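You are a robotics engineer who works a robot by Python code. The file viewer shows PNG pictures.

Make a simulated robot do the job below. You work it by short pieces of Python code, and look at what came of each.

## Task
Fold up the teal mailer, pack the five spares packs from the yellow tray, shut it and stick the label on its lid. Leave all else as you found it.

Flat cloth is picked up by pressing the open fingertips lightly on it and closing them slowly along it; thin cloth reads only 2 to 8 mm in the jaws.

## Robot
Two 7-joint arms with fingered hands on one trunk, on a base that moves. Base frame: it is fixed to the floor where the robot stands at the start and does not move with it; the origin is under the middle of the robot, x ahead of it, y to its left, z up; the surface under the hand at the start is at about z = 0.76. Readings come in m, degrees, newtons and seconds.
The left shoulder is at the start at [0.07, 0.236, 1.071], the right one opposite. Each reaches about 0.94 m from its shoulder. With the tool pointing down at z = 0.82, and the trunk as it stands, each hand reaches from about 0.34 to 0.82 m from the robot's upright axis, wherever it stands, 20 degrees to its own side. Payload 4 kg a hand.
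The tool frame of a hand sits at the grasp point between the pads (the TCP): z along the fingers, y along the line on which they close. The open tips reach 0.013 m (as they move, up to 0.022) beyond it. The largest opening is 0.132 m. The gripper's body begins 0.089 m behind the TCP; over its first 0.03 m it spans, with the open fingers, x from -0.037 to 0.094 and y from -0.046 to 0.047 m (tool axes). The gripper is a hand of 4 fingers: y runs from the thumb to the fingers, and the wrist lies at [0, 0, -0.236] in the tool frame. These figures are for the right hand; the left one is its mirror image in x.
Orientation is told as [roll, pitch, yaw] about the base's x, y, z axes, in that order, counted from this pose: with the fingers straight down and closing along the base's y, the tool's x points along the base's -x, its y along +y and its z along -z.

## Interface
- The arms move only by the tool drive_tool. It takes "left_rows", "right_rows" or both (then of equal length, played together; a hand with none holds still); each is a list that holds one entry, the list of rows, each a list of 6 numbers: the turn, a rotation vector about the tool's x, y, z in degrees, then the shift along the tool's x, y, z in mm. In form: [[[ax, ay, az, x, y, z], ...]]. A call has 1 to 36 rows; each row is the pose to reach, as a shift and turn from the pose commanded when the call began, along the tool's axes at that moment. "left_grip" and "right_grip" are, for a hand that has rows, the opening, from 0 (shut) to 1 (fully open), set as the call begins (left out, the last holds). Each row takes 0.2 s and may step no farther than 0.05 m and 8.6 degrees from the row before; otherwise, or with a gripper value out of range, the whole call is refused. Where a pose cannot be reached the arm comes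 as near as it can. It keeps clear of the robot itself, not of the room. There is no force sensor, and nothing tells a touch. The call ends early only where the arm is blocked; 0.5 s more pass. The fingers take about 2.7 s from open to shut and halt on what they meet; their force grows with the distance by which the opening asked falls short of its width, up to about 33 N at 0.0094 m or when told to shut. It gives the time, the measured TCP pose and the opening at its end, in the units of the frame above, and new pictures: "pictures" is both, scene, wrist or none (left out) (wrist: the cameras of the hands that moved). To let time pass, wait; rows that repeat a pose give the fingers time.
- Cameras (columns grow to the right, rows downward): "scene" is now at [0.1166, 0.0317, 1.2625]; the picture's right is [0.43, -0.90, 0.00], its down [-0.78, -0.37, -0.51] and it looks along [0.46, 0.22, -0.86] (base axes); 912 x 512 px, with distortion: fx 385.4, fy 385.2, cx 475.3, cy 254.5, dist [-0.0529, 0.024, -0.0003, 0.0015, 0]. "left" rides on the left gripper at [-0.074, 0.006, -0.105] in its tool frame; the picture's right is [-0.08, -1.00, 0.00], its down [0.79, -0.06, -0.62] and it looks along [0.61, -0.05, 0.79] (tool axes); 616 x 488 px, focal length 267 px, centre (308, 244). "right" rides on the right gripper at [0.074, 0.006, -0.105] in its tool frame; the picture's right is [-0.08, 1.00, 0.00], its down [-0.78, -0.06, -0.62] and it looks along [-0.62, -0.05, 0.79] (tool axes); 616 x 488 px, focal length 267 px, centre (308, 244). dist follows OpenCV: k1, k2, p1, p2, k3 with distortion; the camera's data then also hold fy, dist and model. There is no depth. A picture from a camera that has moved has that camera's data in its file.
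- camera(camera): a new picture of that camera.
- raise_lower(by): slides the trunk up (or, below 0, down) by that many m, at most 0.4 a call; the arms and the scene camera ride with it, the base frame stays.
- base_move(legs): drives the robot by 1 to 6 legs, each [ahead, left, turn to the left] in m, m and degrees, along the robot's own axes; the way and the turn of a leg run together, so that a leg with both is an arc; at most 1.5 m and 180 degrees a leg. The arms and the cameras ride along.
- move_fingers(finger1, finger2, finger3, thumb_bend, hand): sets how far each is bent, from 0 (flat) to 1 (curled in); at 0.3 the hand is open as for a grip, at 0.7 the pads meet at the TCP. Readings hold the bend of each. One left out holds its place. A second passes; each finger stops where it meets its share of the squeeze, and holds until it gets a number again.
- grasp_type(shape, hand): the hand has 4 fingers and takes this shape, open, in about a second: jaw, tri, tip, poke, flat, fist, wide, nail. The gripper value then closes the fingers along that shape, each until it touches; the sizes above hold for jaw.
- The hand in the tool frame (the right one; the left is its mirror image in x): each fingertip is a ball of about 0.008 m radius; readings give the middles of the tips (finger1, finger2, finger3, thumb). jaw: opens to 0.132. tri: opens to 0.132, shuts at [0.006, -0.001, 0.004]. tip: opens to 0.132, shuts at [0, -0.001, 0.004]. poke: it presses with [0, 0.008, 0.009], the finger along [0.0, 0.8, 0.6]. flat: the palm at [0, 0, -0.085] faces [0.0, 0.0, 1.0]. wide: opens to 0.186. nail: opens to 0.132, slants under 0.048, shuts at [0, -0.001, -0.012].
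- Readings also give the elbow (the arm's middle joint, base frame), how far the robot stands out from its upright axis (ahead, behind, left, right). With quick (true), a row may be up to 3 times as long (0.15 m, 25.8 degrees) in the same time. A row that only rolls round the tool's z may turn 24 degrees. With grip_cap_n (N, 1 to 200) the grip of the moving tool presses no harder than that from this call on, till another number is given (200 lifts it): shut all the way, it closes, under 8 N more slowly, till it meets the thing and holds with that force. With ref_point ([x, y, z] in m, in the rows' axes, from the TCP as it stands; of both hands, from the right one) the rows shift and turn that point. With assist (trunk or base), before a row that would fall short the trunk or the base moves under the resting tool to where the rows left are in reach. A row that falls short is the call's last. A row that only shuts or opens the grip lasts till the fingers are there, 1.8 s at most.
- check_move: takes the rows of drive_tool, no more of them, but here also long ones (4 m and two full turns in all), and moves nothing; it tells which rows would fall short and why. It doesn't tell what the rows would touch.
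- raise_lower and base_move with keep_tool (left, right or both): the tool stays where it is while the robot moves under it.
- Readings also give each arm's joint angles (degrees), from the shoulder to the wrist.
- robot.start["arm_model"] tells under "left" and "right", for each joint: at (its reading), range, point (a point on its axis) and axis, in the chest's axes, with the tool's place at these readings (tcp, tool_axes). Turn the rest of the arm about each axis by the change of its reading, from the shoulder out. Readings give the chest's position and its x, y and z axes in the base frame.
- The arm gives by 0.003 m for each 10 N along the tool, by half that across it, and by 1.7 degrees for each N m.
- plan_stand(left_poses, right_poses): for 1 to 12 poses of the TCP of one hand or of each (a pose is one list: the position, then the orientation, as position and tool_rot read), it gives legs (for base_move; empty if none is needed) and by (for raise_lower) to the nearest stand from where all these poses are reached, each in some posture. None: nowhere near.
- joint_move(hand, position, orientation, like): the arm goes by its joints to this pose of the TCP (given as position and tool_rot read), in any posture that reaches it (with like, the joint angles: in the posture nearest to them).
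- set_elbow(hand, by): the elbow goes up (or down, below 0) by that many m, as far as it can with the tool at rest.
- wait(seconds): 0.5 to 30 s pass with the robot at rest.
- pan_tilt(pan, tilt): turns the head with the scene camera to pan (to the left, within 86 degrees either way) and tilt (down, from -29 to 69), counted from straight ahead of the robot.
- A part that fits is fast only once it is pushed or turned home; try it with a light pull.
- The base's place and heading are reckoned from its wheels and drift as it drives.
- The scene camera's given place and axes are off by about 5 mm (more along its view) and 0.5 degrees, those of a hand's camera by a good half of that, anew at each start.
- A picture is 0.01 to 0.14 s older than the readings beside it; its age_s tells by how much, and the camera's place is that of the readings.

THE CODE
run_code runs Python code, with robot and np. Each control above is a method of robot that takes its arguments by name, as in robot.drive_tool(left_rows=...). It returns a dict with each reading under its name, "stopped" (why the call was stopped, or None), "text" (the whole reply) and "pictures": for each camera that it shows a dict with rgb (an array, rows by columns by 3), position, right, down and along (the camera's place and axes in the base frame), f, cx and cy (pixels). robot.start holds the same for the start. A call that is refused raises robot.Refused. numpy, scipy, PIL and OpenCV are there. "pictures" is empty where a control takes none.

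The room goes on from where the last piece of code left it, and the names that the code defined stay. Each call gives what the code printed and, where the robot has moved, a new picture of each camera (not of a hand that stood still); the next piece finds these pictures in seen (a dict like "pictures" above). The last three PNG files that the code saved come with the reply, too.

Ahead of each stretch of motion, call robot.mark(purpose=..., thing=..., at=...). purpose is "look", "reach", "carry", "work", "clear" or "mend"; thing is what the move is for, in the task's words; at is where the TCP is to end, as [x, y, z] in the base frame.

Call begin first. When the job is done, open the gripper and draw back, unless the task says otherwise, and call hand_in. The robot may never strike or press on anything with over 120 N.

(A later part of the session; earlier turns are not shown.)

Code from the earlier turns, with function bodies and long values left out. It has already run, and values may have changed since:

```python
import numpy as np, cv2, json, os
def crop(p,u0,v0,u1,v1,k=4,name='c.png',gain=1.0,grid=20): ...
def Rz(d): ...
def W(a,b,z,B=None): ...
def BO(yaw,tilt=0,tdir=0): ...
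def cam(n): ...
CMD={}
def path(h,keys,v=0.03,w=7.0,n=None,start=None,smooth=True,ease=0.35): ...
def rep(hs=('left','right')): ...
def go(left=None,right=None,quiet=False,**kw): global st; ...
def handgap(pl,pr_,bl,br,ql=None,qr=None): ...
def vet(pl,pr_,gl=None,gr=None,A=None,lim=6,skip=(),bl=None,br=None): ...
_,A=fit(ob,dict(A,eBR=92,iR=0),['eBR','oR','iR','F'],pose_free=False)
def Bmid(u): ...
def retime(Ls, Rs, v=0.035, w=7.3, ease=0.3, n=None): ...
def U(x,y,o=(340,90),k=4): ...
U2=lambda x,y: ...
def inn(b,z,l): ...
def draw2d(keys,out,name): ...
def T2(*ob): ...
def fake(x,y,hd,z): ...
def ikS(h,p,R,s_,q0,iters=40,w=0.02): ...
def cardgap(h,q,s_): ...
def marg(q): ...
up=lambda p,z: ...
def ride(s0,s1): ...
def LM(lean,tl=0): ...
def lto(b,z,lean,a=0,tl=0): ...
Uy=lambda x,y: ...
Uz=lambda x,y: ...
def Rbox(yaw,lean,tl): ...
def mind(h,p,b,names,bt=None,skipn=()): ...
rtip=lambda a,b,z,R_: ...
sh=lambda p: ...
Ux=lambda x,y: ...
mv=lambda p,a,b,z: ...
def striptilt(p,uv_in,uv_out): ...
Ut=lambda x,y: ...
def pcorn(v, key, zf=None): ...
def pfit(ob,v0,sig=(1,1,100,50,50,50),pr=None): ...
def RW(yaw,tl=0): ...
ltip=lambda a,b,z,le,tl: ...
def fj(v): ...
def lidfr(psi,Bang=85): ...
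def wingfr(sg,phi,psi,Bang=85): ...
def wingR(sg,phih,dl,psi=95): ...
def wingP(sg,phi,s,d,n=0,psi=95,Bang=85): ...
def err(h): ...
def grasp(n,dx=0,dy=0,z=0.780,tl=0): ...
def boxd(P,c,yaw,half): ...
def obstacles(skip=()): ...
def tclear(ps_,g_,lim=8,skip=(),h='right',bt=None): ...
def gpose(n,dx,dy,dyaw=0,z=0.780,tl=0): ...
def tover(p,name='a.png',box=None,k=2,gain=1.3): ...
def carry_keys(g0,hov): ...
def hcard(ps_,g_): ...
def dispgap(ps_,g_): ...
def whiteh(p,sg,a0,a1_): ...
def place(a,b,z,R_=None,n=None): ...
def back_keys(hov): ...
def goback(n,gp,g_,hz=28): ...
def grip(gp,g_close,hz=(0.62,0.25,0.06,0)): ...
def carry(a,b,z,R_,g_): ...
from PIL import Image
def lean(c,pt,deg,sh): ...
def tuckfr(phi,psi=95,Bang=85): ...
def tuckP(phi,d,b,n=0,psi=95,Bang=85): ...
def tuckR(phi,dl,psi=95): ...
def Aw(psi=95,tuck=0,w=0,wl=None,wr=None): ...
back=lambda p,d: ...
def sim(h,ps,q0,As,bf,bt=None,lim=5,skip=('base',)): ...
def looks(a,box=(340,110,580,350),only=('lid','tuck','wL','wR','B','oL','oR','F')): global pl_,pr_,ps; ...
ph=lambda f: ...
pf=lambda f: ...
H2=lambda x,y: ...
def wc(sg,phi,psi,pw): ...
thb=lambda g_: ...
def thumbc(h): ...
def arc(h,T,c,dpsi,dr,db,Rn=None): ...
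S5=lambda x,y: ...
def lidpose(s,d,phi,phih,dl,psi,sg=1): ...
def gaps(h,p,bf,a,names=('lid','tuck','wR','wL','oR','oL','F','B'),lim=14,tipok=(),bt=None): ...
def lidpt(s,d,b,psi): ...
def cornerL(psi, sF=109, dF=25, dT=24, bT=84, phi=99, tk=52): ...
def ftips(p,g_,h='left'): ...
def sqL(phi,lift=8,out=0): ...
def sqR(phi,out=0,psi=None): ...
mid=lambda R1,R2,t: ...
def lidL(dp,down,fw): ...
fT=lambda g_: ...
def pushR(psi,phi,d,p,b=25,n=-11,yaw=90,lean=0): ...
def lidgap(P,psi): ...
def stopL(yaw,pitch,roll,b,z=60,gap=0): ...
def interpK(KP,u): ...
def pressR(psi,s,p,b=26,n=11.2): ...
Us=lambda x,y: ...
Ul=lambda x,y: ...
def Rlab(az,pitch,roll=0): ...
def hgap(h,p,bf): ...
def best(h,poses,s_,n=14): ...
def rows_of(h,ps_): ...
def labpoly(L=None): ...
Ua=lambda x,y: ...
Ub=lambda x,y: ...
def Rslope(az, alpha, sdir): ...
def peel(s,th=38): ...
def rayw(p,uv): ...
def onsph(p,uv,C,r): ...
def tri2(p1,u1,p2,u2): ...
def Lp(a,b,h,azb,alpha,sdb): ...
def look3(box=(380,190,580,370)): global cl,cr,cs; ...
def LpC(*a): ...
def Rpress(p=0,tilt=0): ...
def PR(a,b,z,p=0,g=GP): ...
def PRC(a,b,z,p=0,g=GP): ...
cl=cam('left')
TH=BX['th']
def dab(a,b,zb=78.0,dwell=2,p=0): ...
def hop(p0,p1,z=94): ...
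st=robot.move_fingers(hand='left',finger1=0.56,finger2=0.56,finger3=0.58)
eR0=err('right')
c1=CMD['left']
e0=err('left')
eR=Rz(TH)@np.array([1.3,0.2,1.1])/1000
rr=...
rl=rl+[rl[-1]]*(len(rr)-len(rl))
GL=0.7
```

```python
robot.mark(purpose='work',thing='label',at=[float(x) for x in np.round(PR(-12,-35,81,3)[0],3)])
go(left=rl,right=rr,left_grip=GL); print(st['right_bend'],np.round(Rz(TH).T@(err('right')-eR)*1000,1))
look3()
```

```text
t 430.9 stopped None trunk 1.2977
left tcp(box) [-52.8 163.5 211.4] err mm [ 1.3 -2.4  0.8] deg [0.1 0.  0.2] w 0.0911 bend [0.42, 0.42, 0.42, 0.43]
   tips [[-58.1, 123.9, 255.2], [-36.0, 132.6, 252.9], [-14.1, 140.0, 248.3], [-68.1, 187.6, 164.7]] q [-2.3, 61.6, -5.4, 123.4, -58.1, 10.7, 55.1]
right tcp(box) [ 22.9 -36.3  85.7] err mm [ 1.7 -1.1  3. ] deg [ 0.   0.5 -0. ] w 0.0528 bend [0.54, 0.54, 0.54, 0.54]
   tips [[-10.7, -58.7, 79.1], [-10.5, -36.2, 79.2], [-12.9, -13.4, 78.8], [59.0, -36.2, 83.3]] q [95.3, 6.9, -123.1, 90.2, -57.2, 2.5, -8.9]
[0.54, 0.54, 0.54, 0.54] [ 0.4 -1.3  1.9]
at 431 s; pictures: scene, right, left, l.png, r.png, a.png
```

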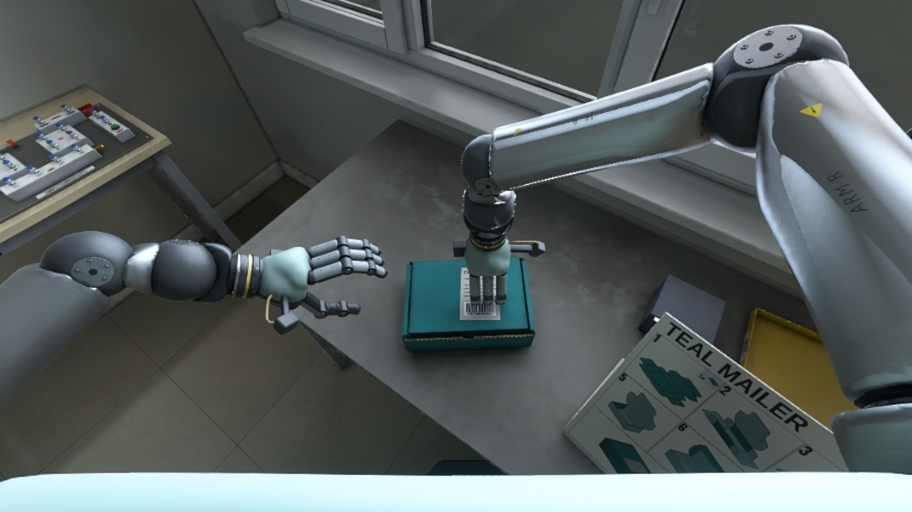

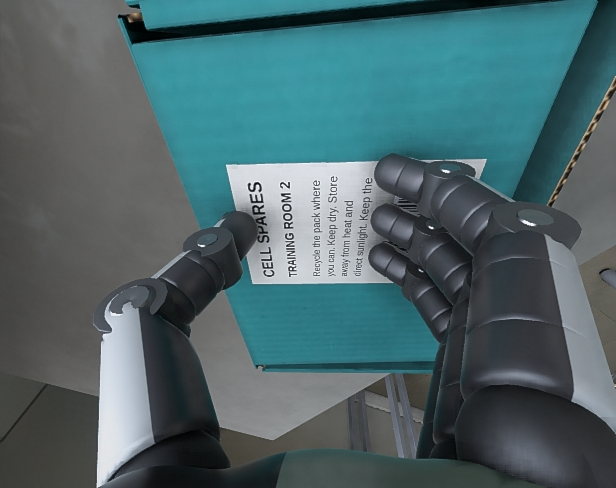

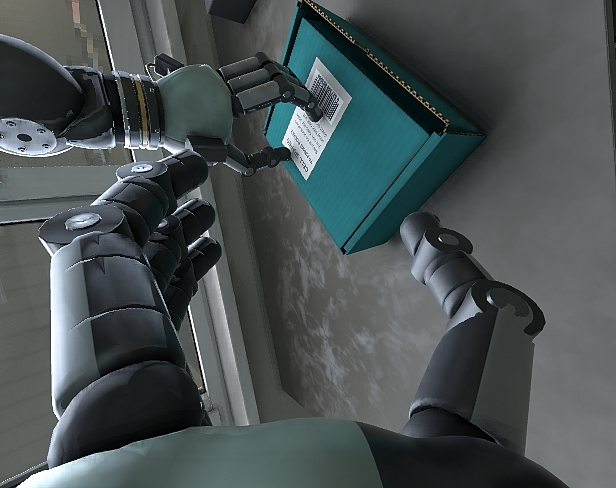

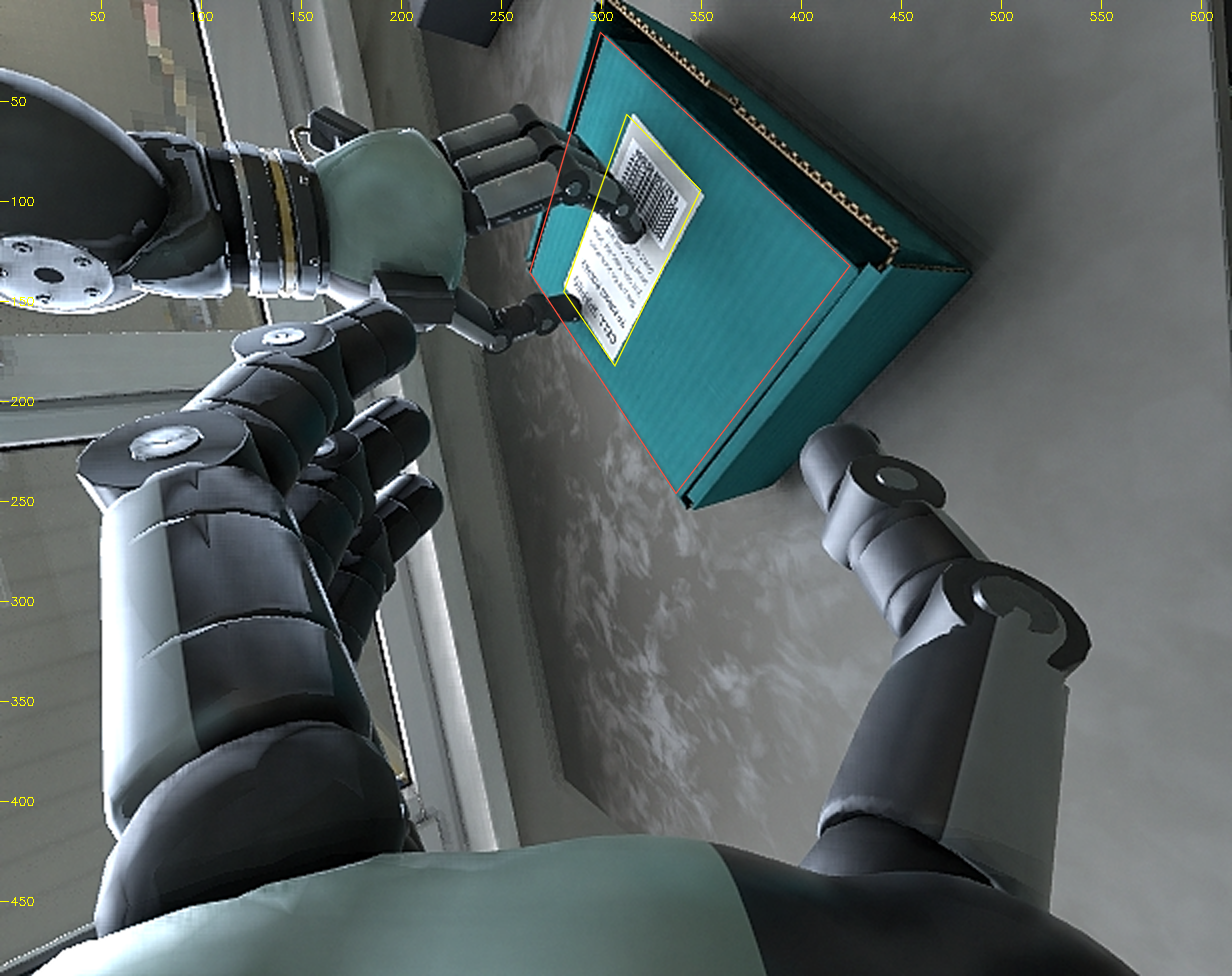

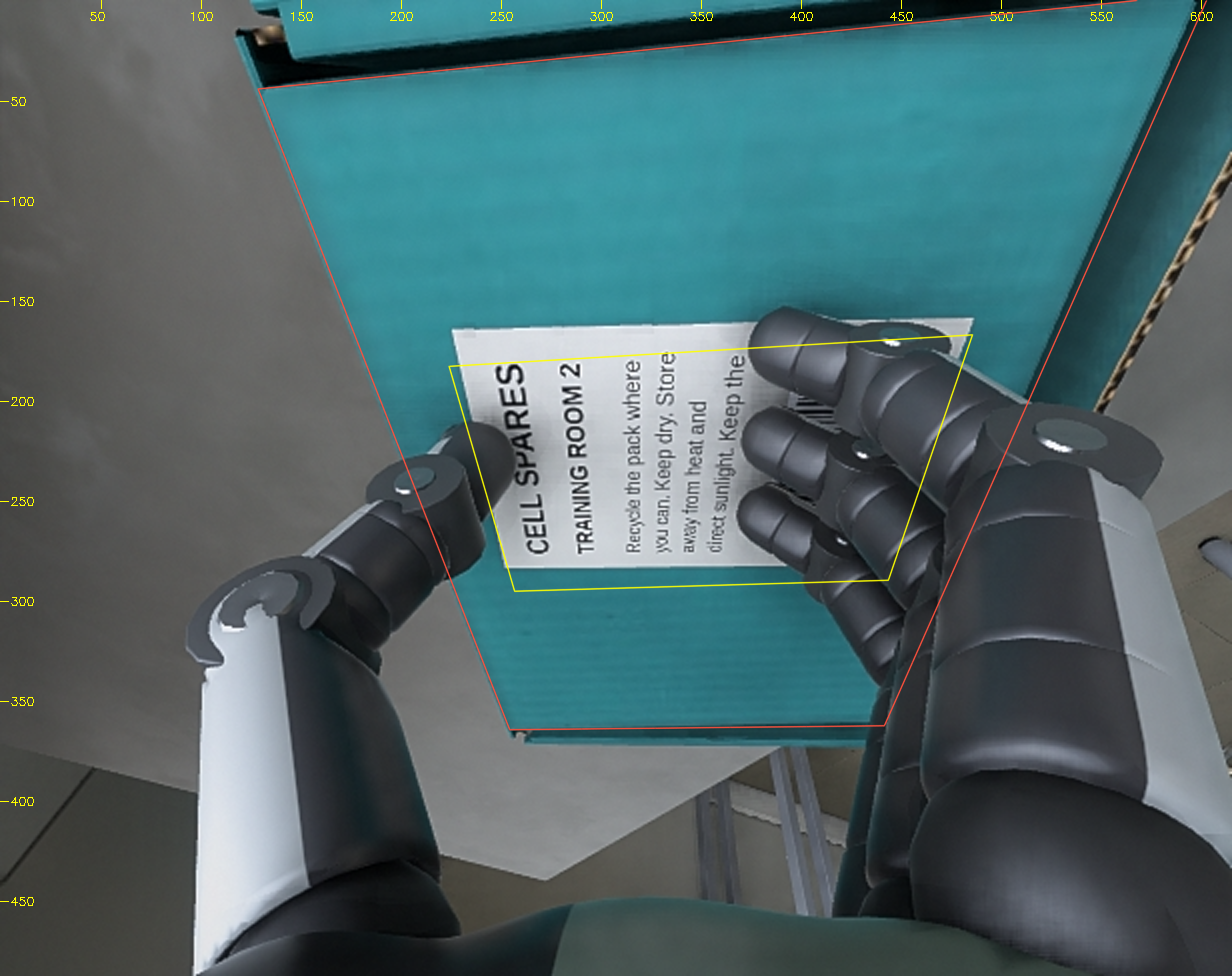

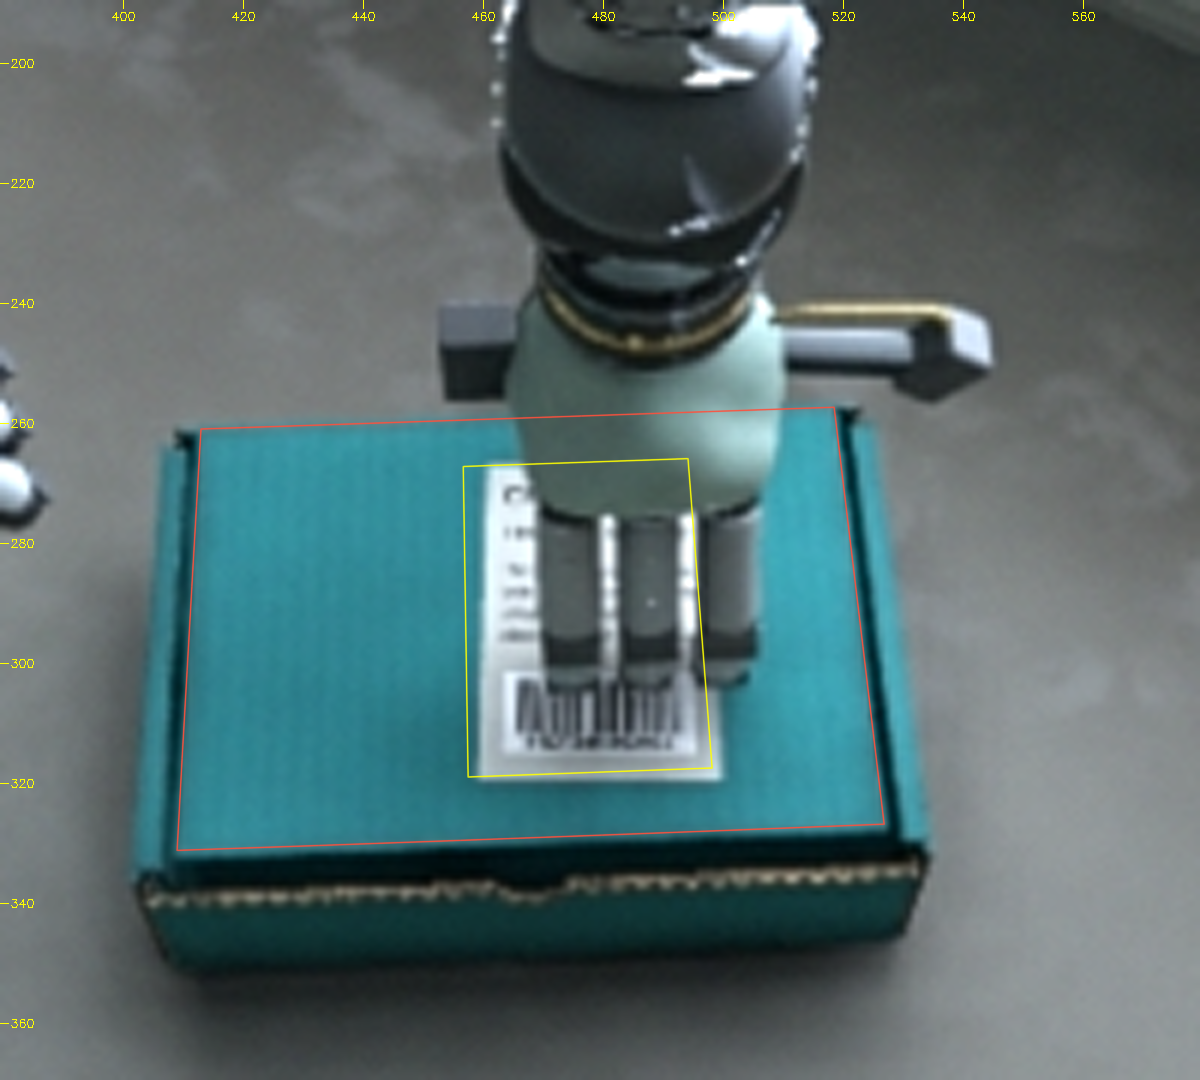

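```python
rr=[PRC(-12,-35,75.3,3.5),PRC(-12,-35,74,4),PRC(-12,-35,74,4)]
robot.mark(purpose='work',thing='label',at=[float(x) for x in np.round(PR(-12,-35,79,4)[0],3)])
go(right=rr); print(st['right_bend'],np.round(Rz(TH).T@(err('right')-eR)*1000,1))
look3(); crop(cl,250,0,500,270,4,'l.png',1.4);
```

```text
t 431.6 stopped None trunk 1.2977
right tcp(box) [ 22.7 -36.1  85.7] err mm [ 1.6 -0.9  5.4] deg [-0.2  1.2  0.1] w 0.0528 bend [0.54, 0.54, 0.54, 0.54]
   tips [[-10.9, -58.6, 79.0], [-10.7, -36.1, 79.1], [-11.8, -13.2, 78.2], [58.7, -35.9, 83.5]] q [95.2, 6.8, -123.1, 90.2, -57.2, 2.1, -8.9]
[0.54, 0.54, 0.54, 0.54] [ 0.3 -1.1  4.3]
at 432 s; pictures: scene, r.png, a.png, l.png
```

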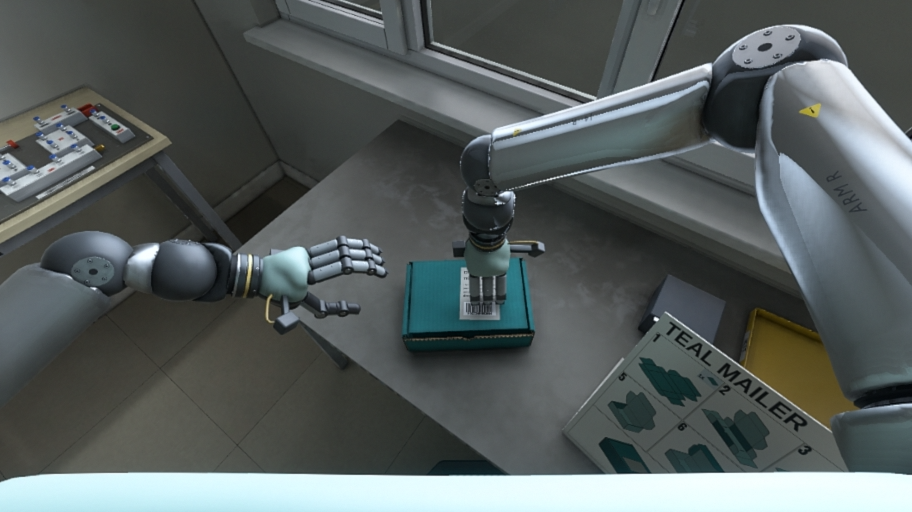

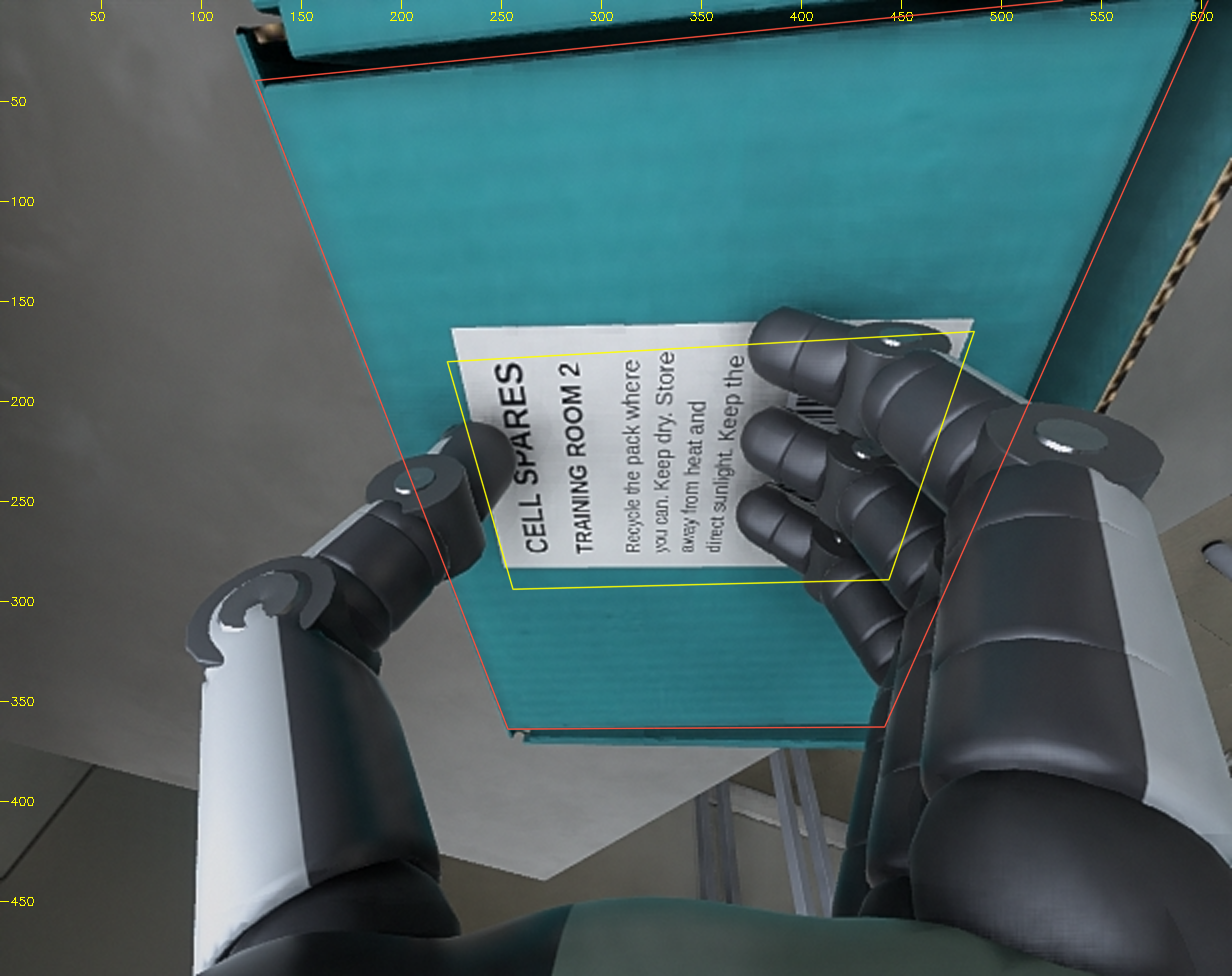

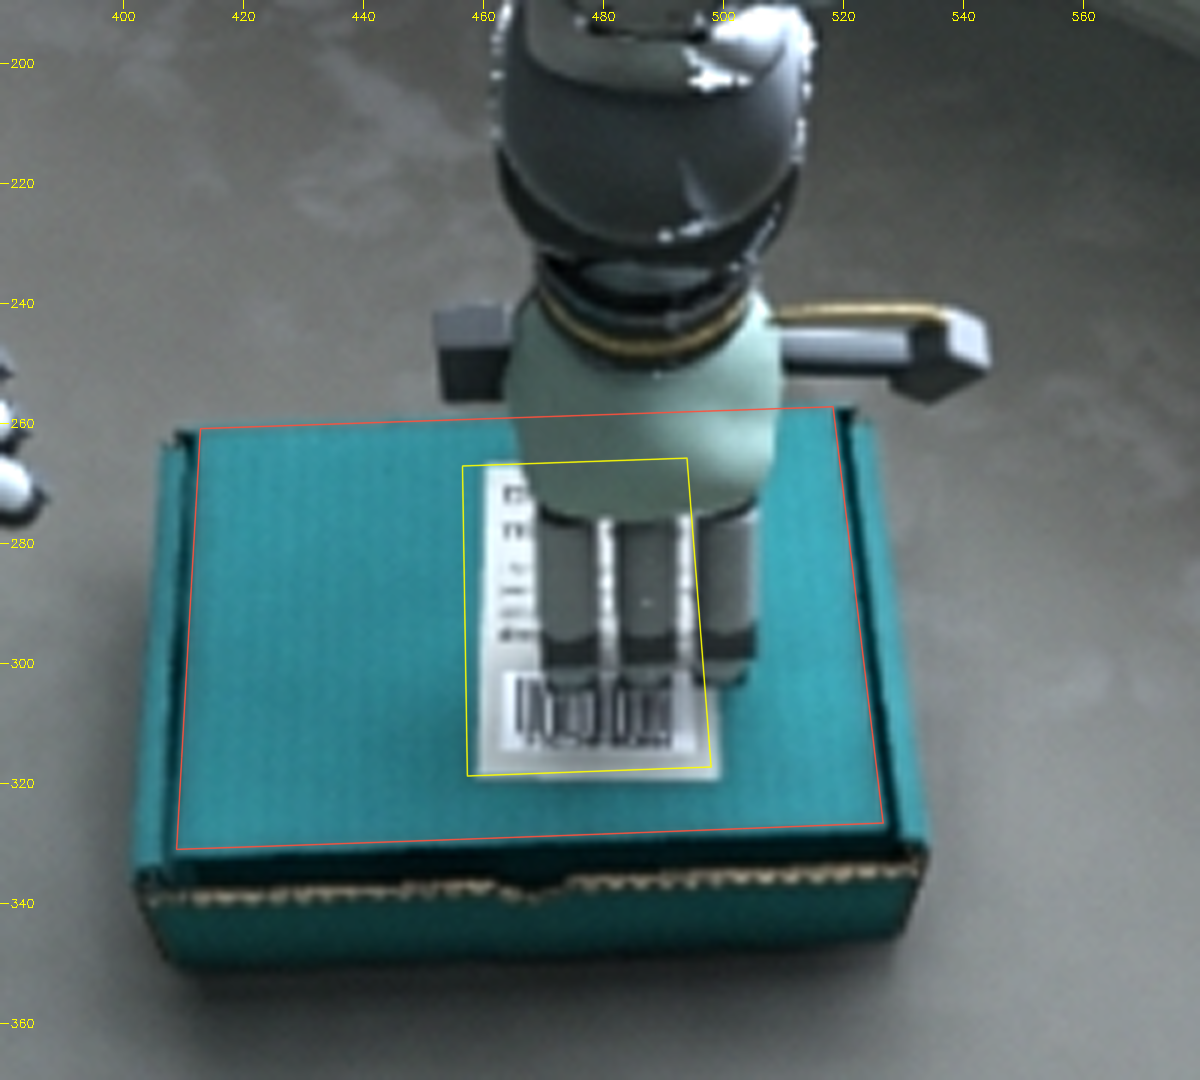

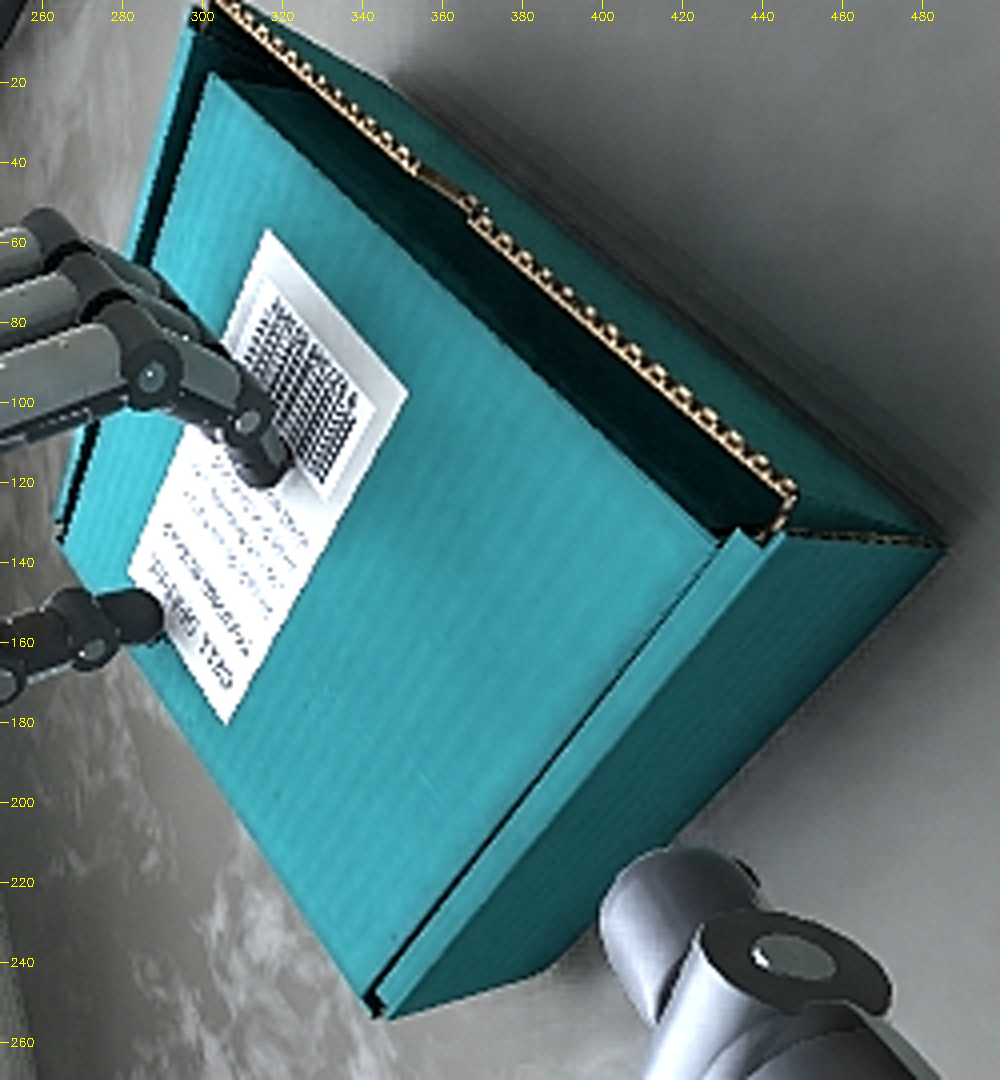

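```python
def dab2(a,b,zc,p=4): return [PRC(a,b,zc+6,p),PRC(a,b,zc,p),PRC(a,b,zc-3.5,p),PRC(a,b,zc-4.5,p),PRC(a,b,zc-4.5,p)]
def hop2(p0,p1,z0,z=90,p=4):
    (a0,b0),(a1,b1)=p0,p1
    return [PRC(a0,b0,z0+4,p)]+[PRC(a0+(a1-a0)*u,b0+(b1-b0)*u,z,p) for u in (0.2,0.75)]
rr=hop2((-12,-35),(-46,-32),79,91)+dab2(-46,-32,77.3)+hop2((-46,-32),(-44,-11),77.3,89)+dab2(-44,-11,77.3)
print(vet(None,rr,A=A,bl=0.42,br=0.54,skip=('lid',)))
robot.mark(purpose='work',thing='label',at=[float(x) for x in np.round(PR(-44,-11,77.3,4)[0],3)])
go(right=rr); print(st['right_bend'],np.round(Rz(TH).T@(err('right')-eR)*1000,1))
look3(); crop(cl,250,0,500,270,4,'l.png',1.4);
```

```text
right err 0.000 margins [ 73.  28.  24.  46.  25. 112. 164.] end [  94.    5. -122.   95.  -58.   -2.   -3.] arm-obstacle mm 211
hand gap (70, 'f1.2', 'aux', 11)
CHECK 0 16 every row is in reach
every row is in reach
t 435.3 stopped None trunk 1.2976
right tcp(box) [-10.8 -11.2  85.6] err mm [ 0.1 -0.   6.5] deg [-0.3  0.8 -0. ] w 0.0525 bend [0.55, 0.54, 0.54, 0.54]
   tips [[-44.1, -34.0, 78.5], [-44.2, -11.3, 78.7], [-45.2, 11.6, 77.8], [25.3, -11.2, 83.6]] q [94.2, 4.8, -121.0, 94.5, -59.2, -1.5, -3.2]
[0.55, 0.54, 0.54, 0.54] [-1.2 -0.2  5.4]
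at 435 s; pictures: scene, right, r.png, a.png, l.png
```

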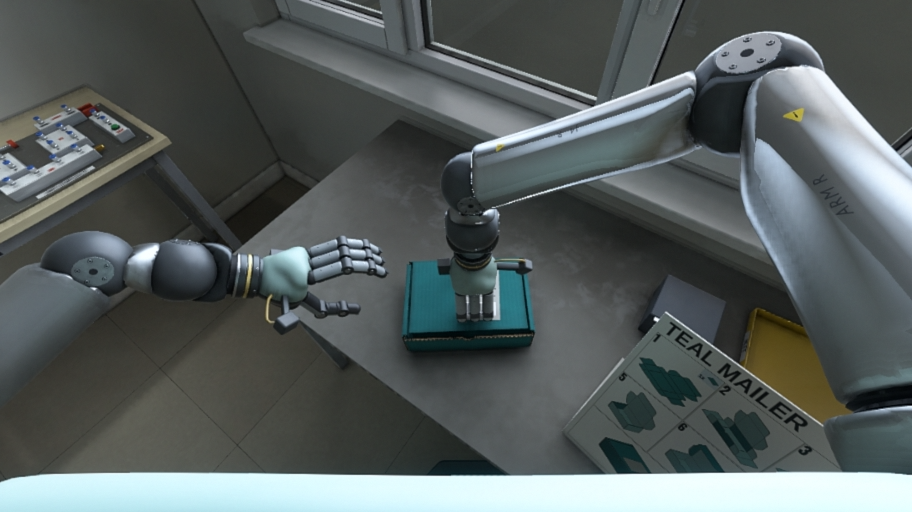

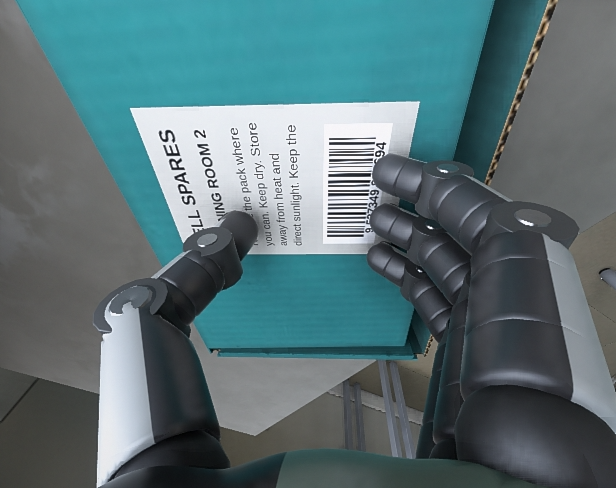

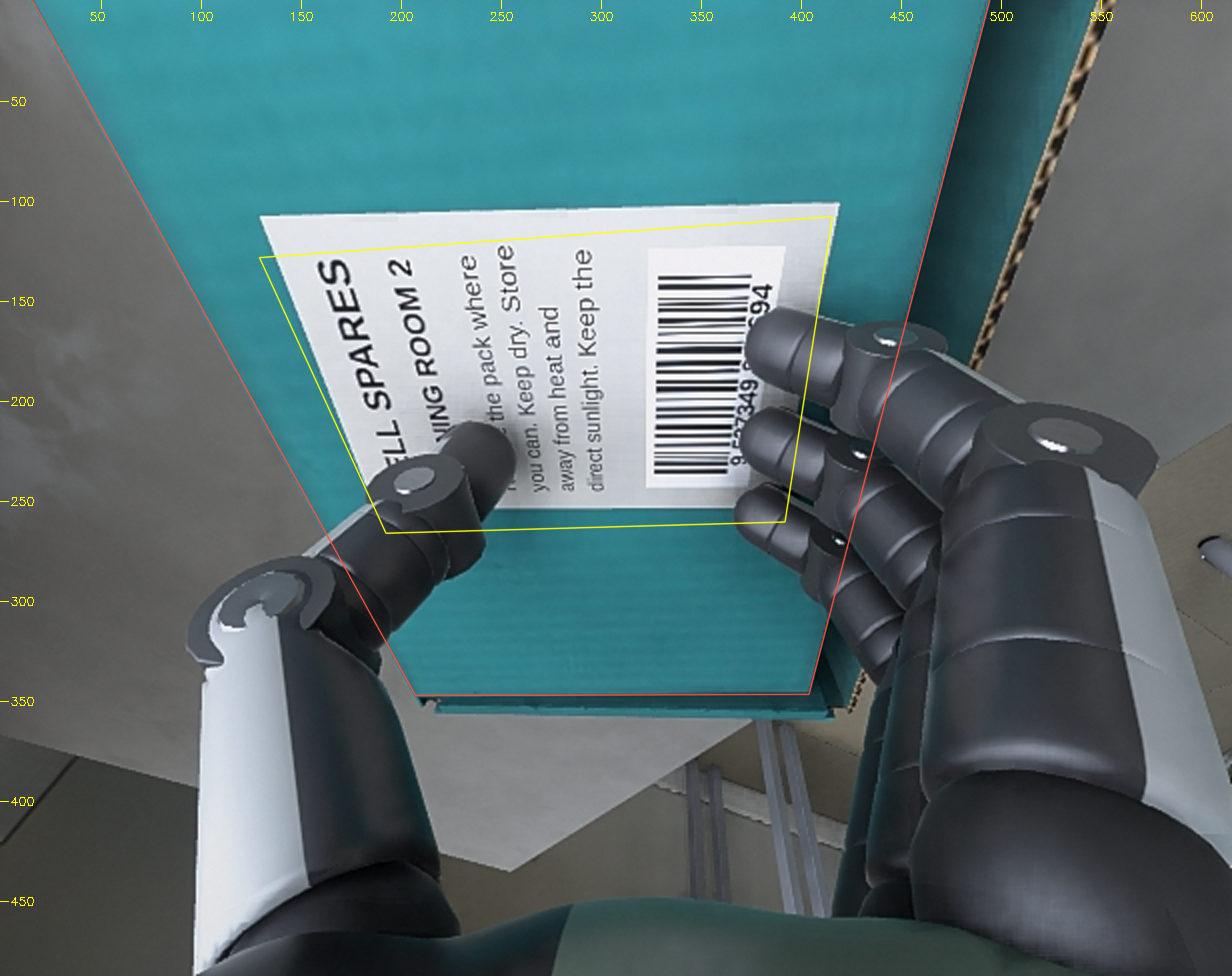

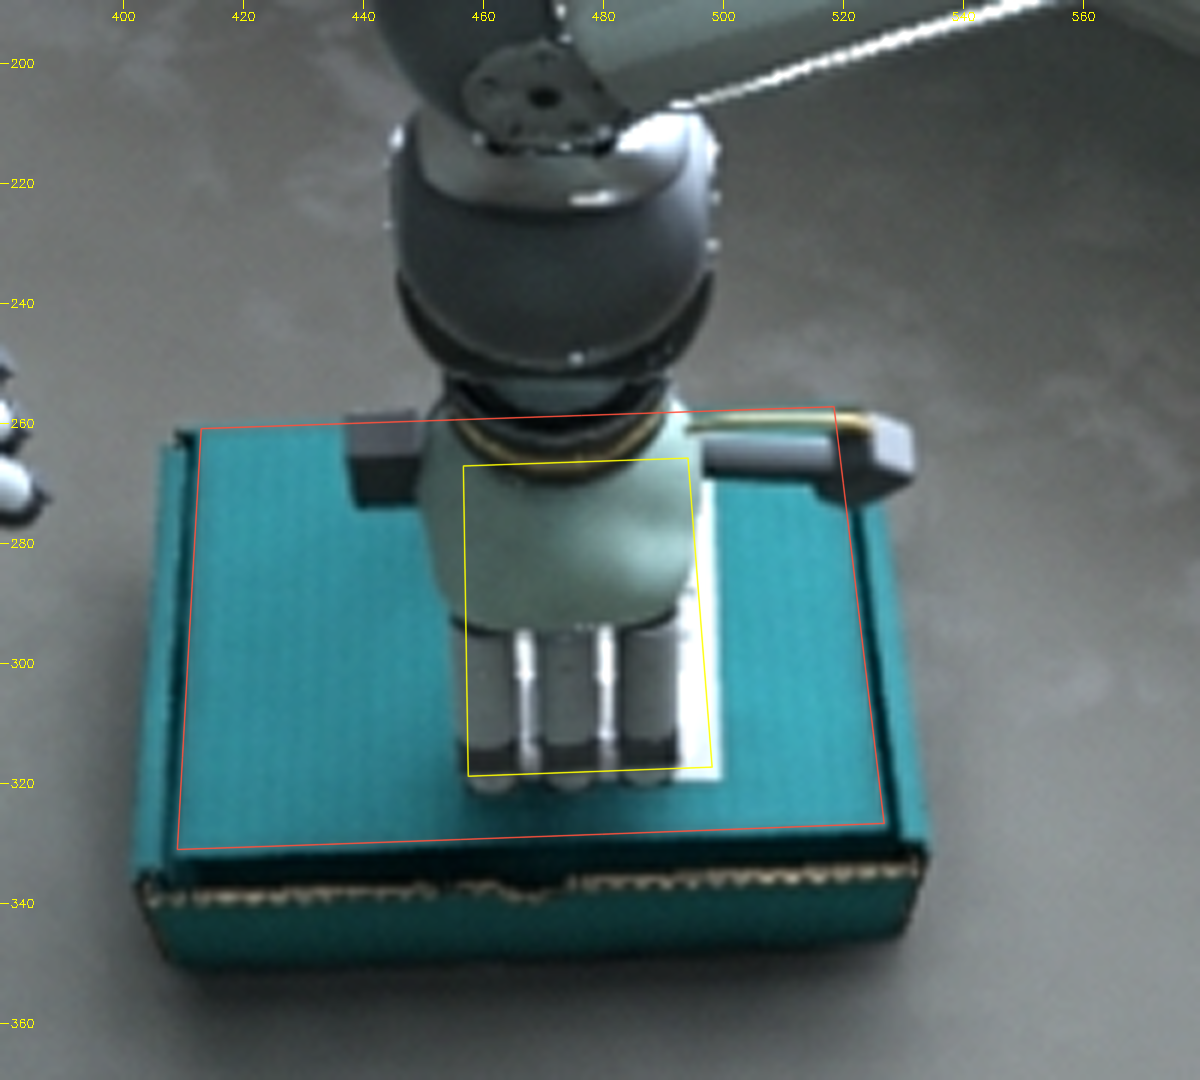

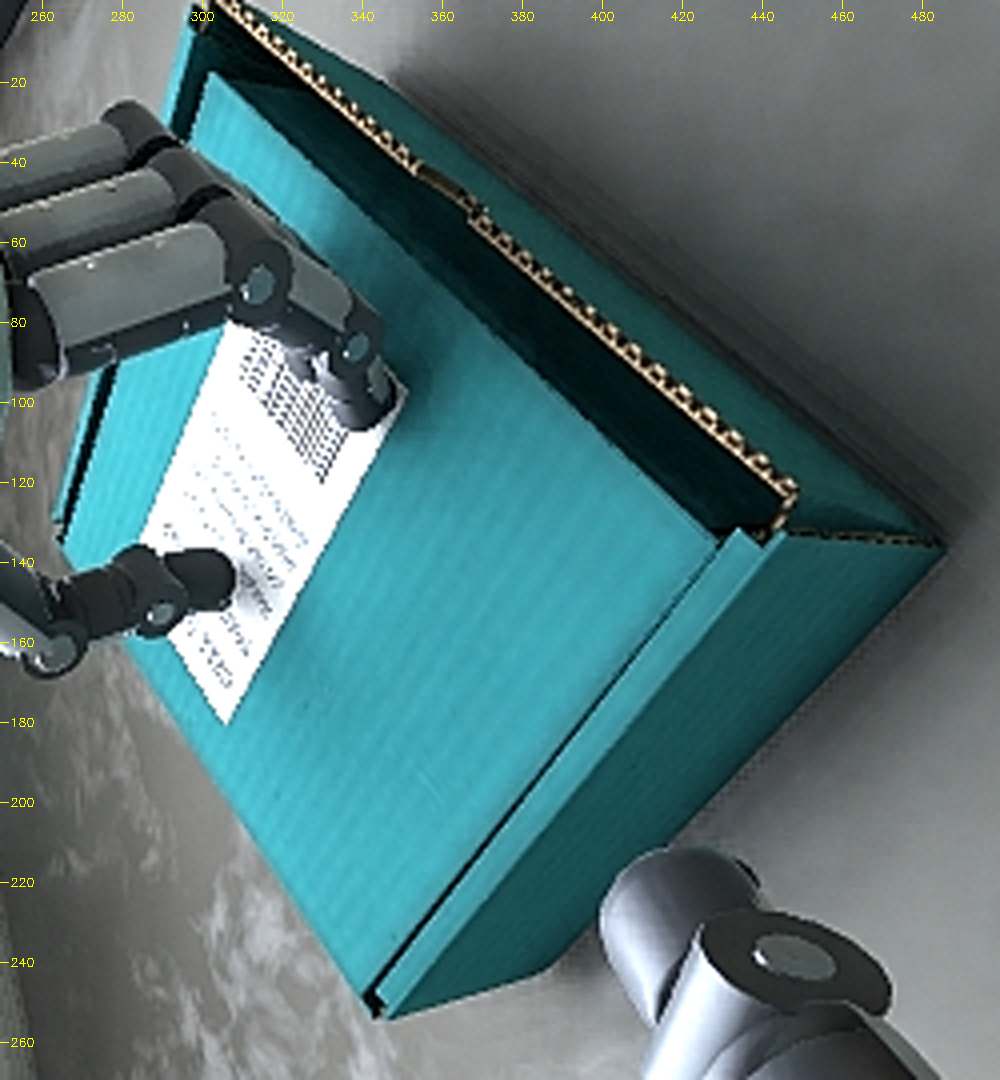

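```python
rr=hop2((-44,-11),(-10,-11),78,91)+dab2(-10,-11,79.2)+[PRC(-10,-11,83,4),PRC(-9,-12,95,4)]
robot.mark(purpose='work',thing='label',at=[float(x) for x in np.round(PR(-10,-11,79,4)[0],3)])
RE=(W(70,-110,250),BO(90,8,90))
r2=path('right',[PRC(-2,-25,135,3),RE],start=rr[-1],v=0.032,ease=0.4)
print(vet(None,rr+r2,A=A,bl=0.42,br=0.42,skip=('lid',)))
go(right=rr)
robot.mark(purpose='clear',thing='mailer',at=[float(x) for x in np.round(RE[0],3)])
go(right=r2,right_grip=0.7)
cl=cam('left'); cs=cam('scene'); cr=cam('right')
crop(cl,250,0,500,270,4,'l.png',1.4); Image.fromarray(cr['rgb']).resize((1232,976)).save('r.png'); crop(cs,385,240,555,365,7,'a.png',1.5);
```

```text
right err 0.000 margins [ 59.  27.  25.  49.  21.  94. 150.] end [ 111.   24. -117.   93.  -63.   21.  -22.] arm-obstacle mm 222
   right 0 {'tuck': ('f3.2', 2.8)}
   right 4 {'B': ('th.2', 3.2)}
   right 5 {'B': ('th.2', 0.2)}
   right 6 {'B': ('th.2', -0.6)}
   right 7 {'B': ('th.2', -0.6)}
hand gap (70, 'f1.2', 'aux', 0)
CHECK 0 18 every row is in reach
every row is in reach
t 437.9 stopped None trunk 1.2981
right tcp(box) [ 26.9 -12.  102.5] err mm [2.9 0.2 1.2] deg [-0.2  0.2  0.1] w 0.0526 bend [0.54, 0.54, 0.54, 0.54]
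   tips [[-8.0, -34.9, 94.0], [-6.3, -11.6, 94.3], [-7.8, 10.7, 95.2], [63.0, -11.9, 100.9]] q [96.2, 4.4, -120.9, 89.3, -59.2, 2.5, -7.2]
t 440.0 stopped None trunk 1.2988
right tcp(box) [  69.8 -110.3  253.3] err mm [-0.2 -0.3  3.3] deg [-0.4  0.2 -0. ] w 0.0913 bend [0.42, 0.42, 0.42, 0.43]
   tips [[14.8, -132.4, 244.6], [16.1, -110.2, 249.1], [15.5, -87.0, 251.7], [125.7, -109.4, 249.4]] q [110.3, 24.1, -116.0, 93.6, -64.0, 20.4, -21.5]
at 440 s; pictures: scene, right, l.png, r.png, a.png
```

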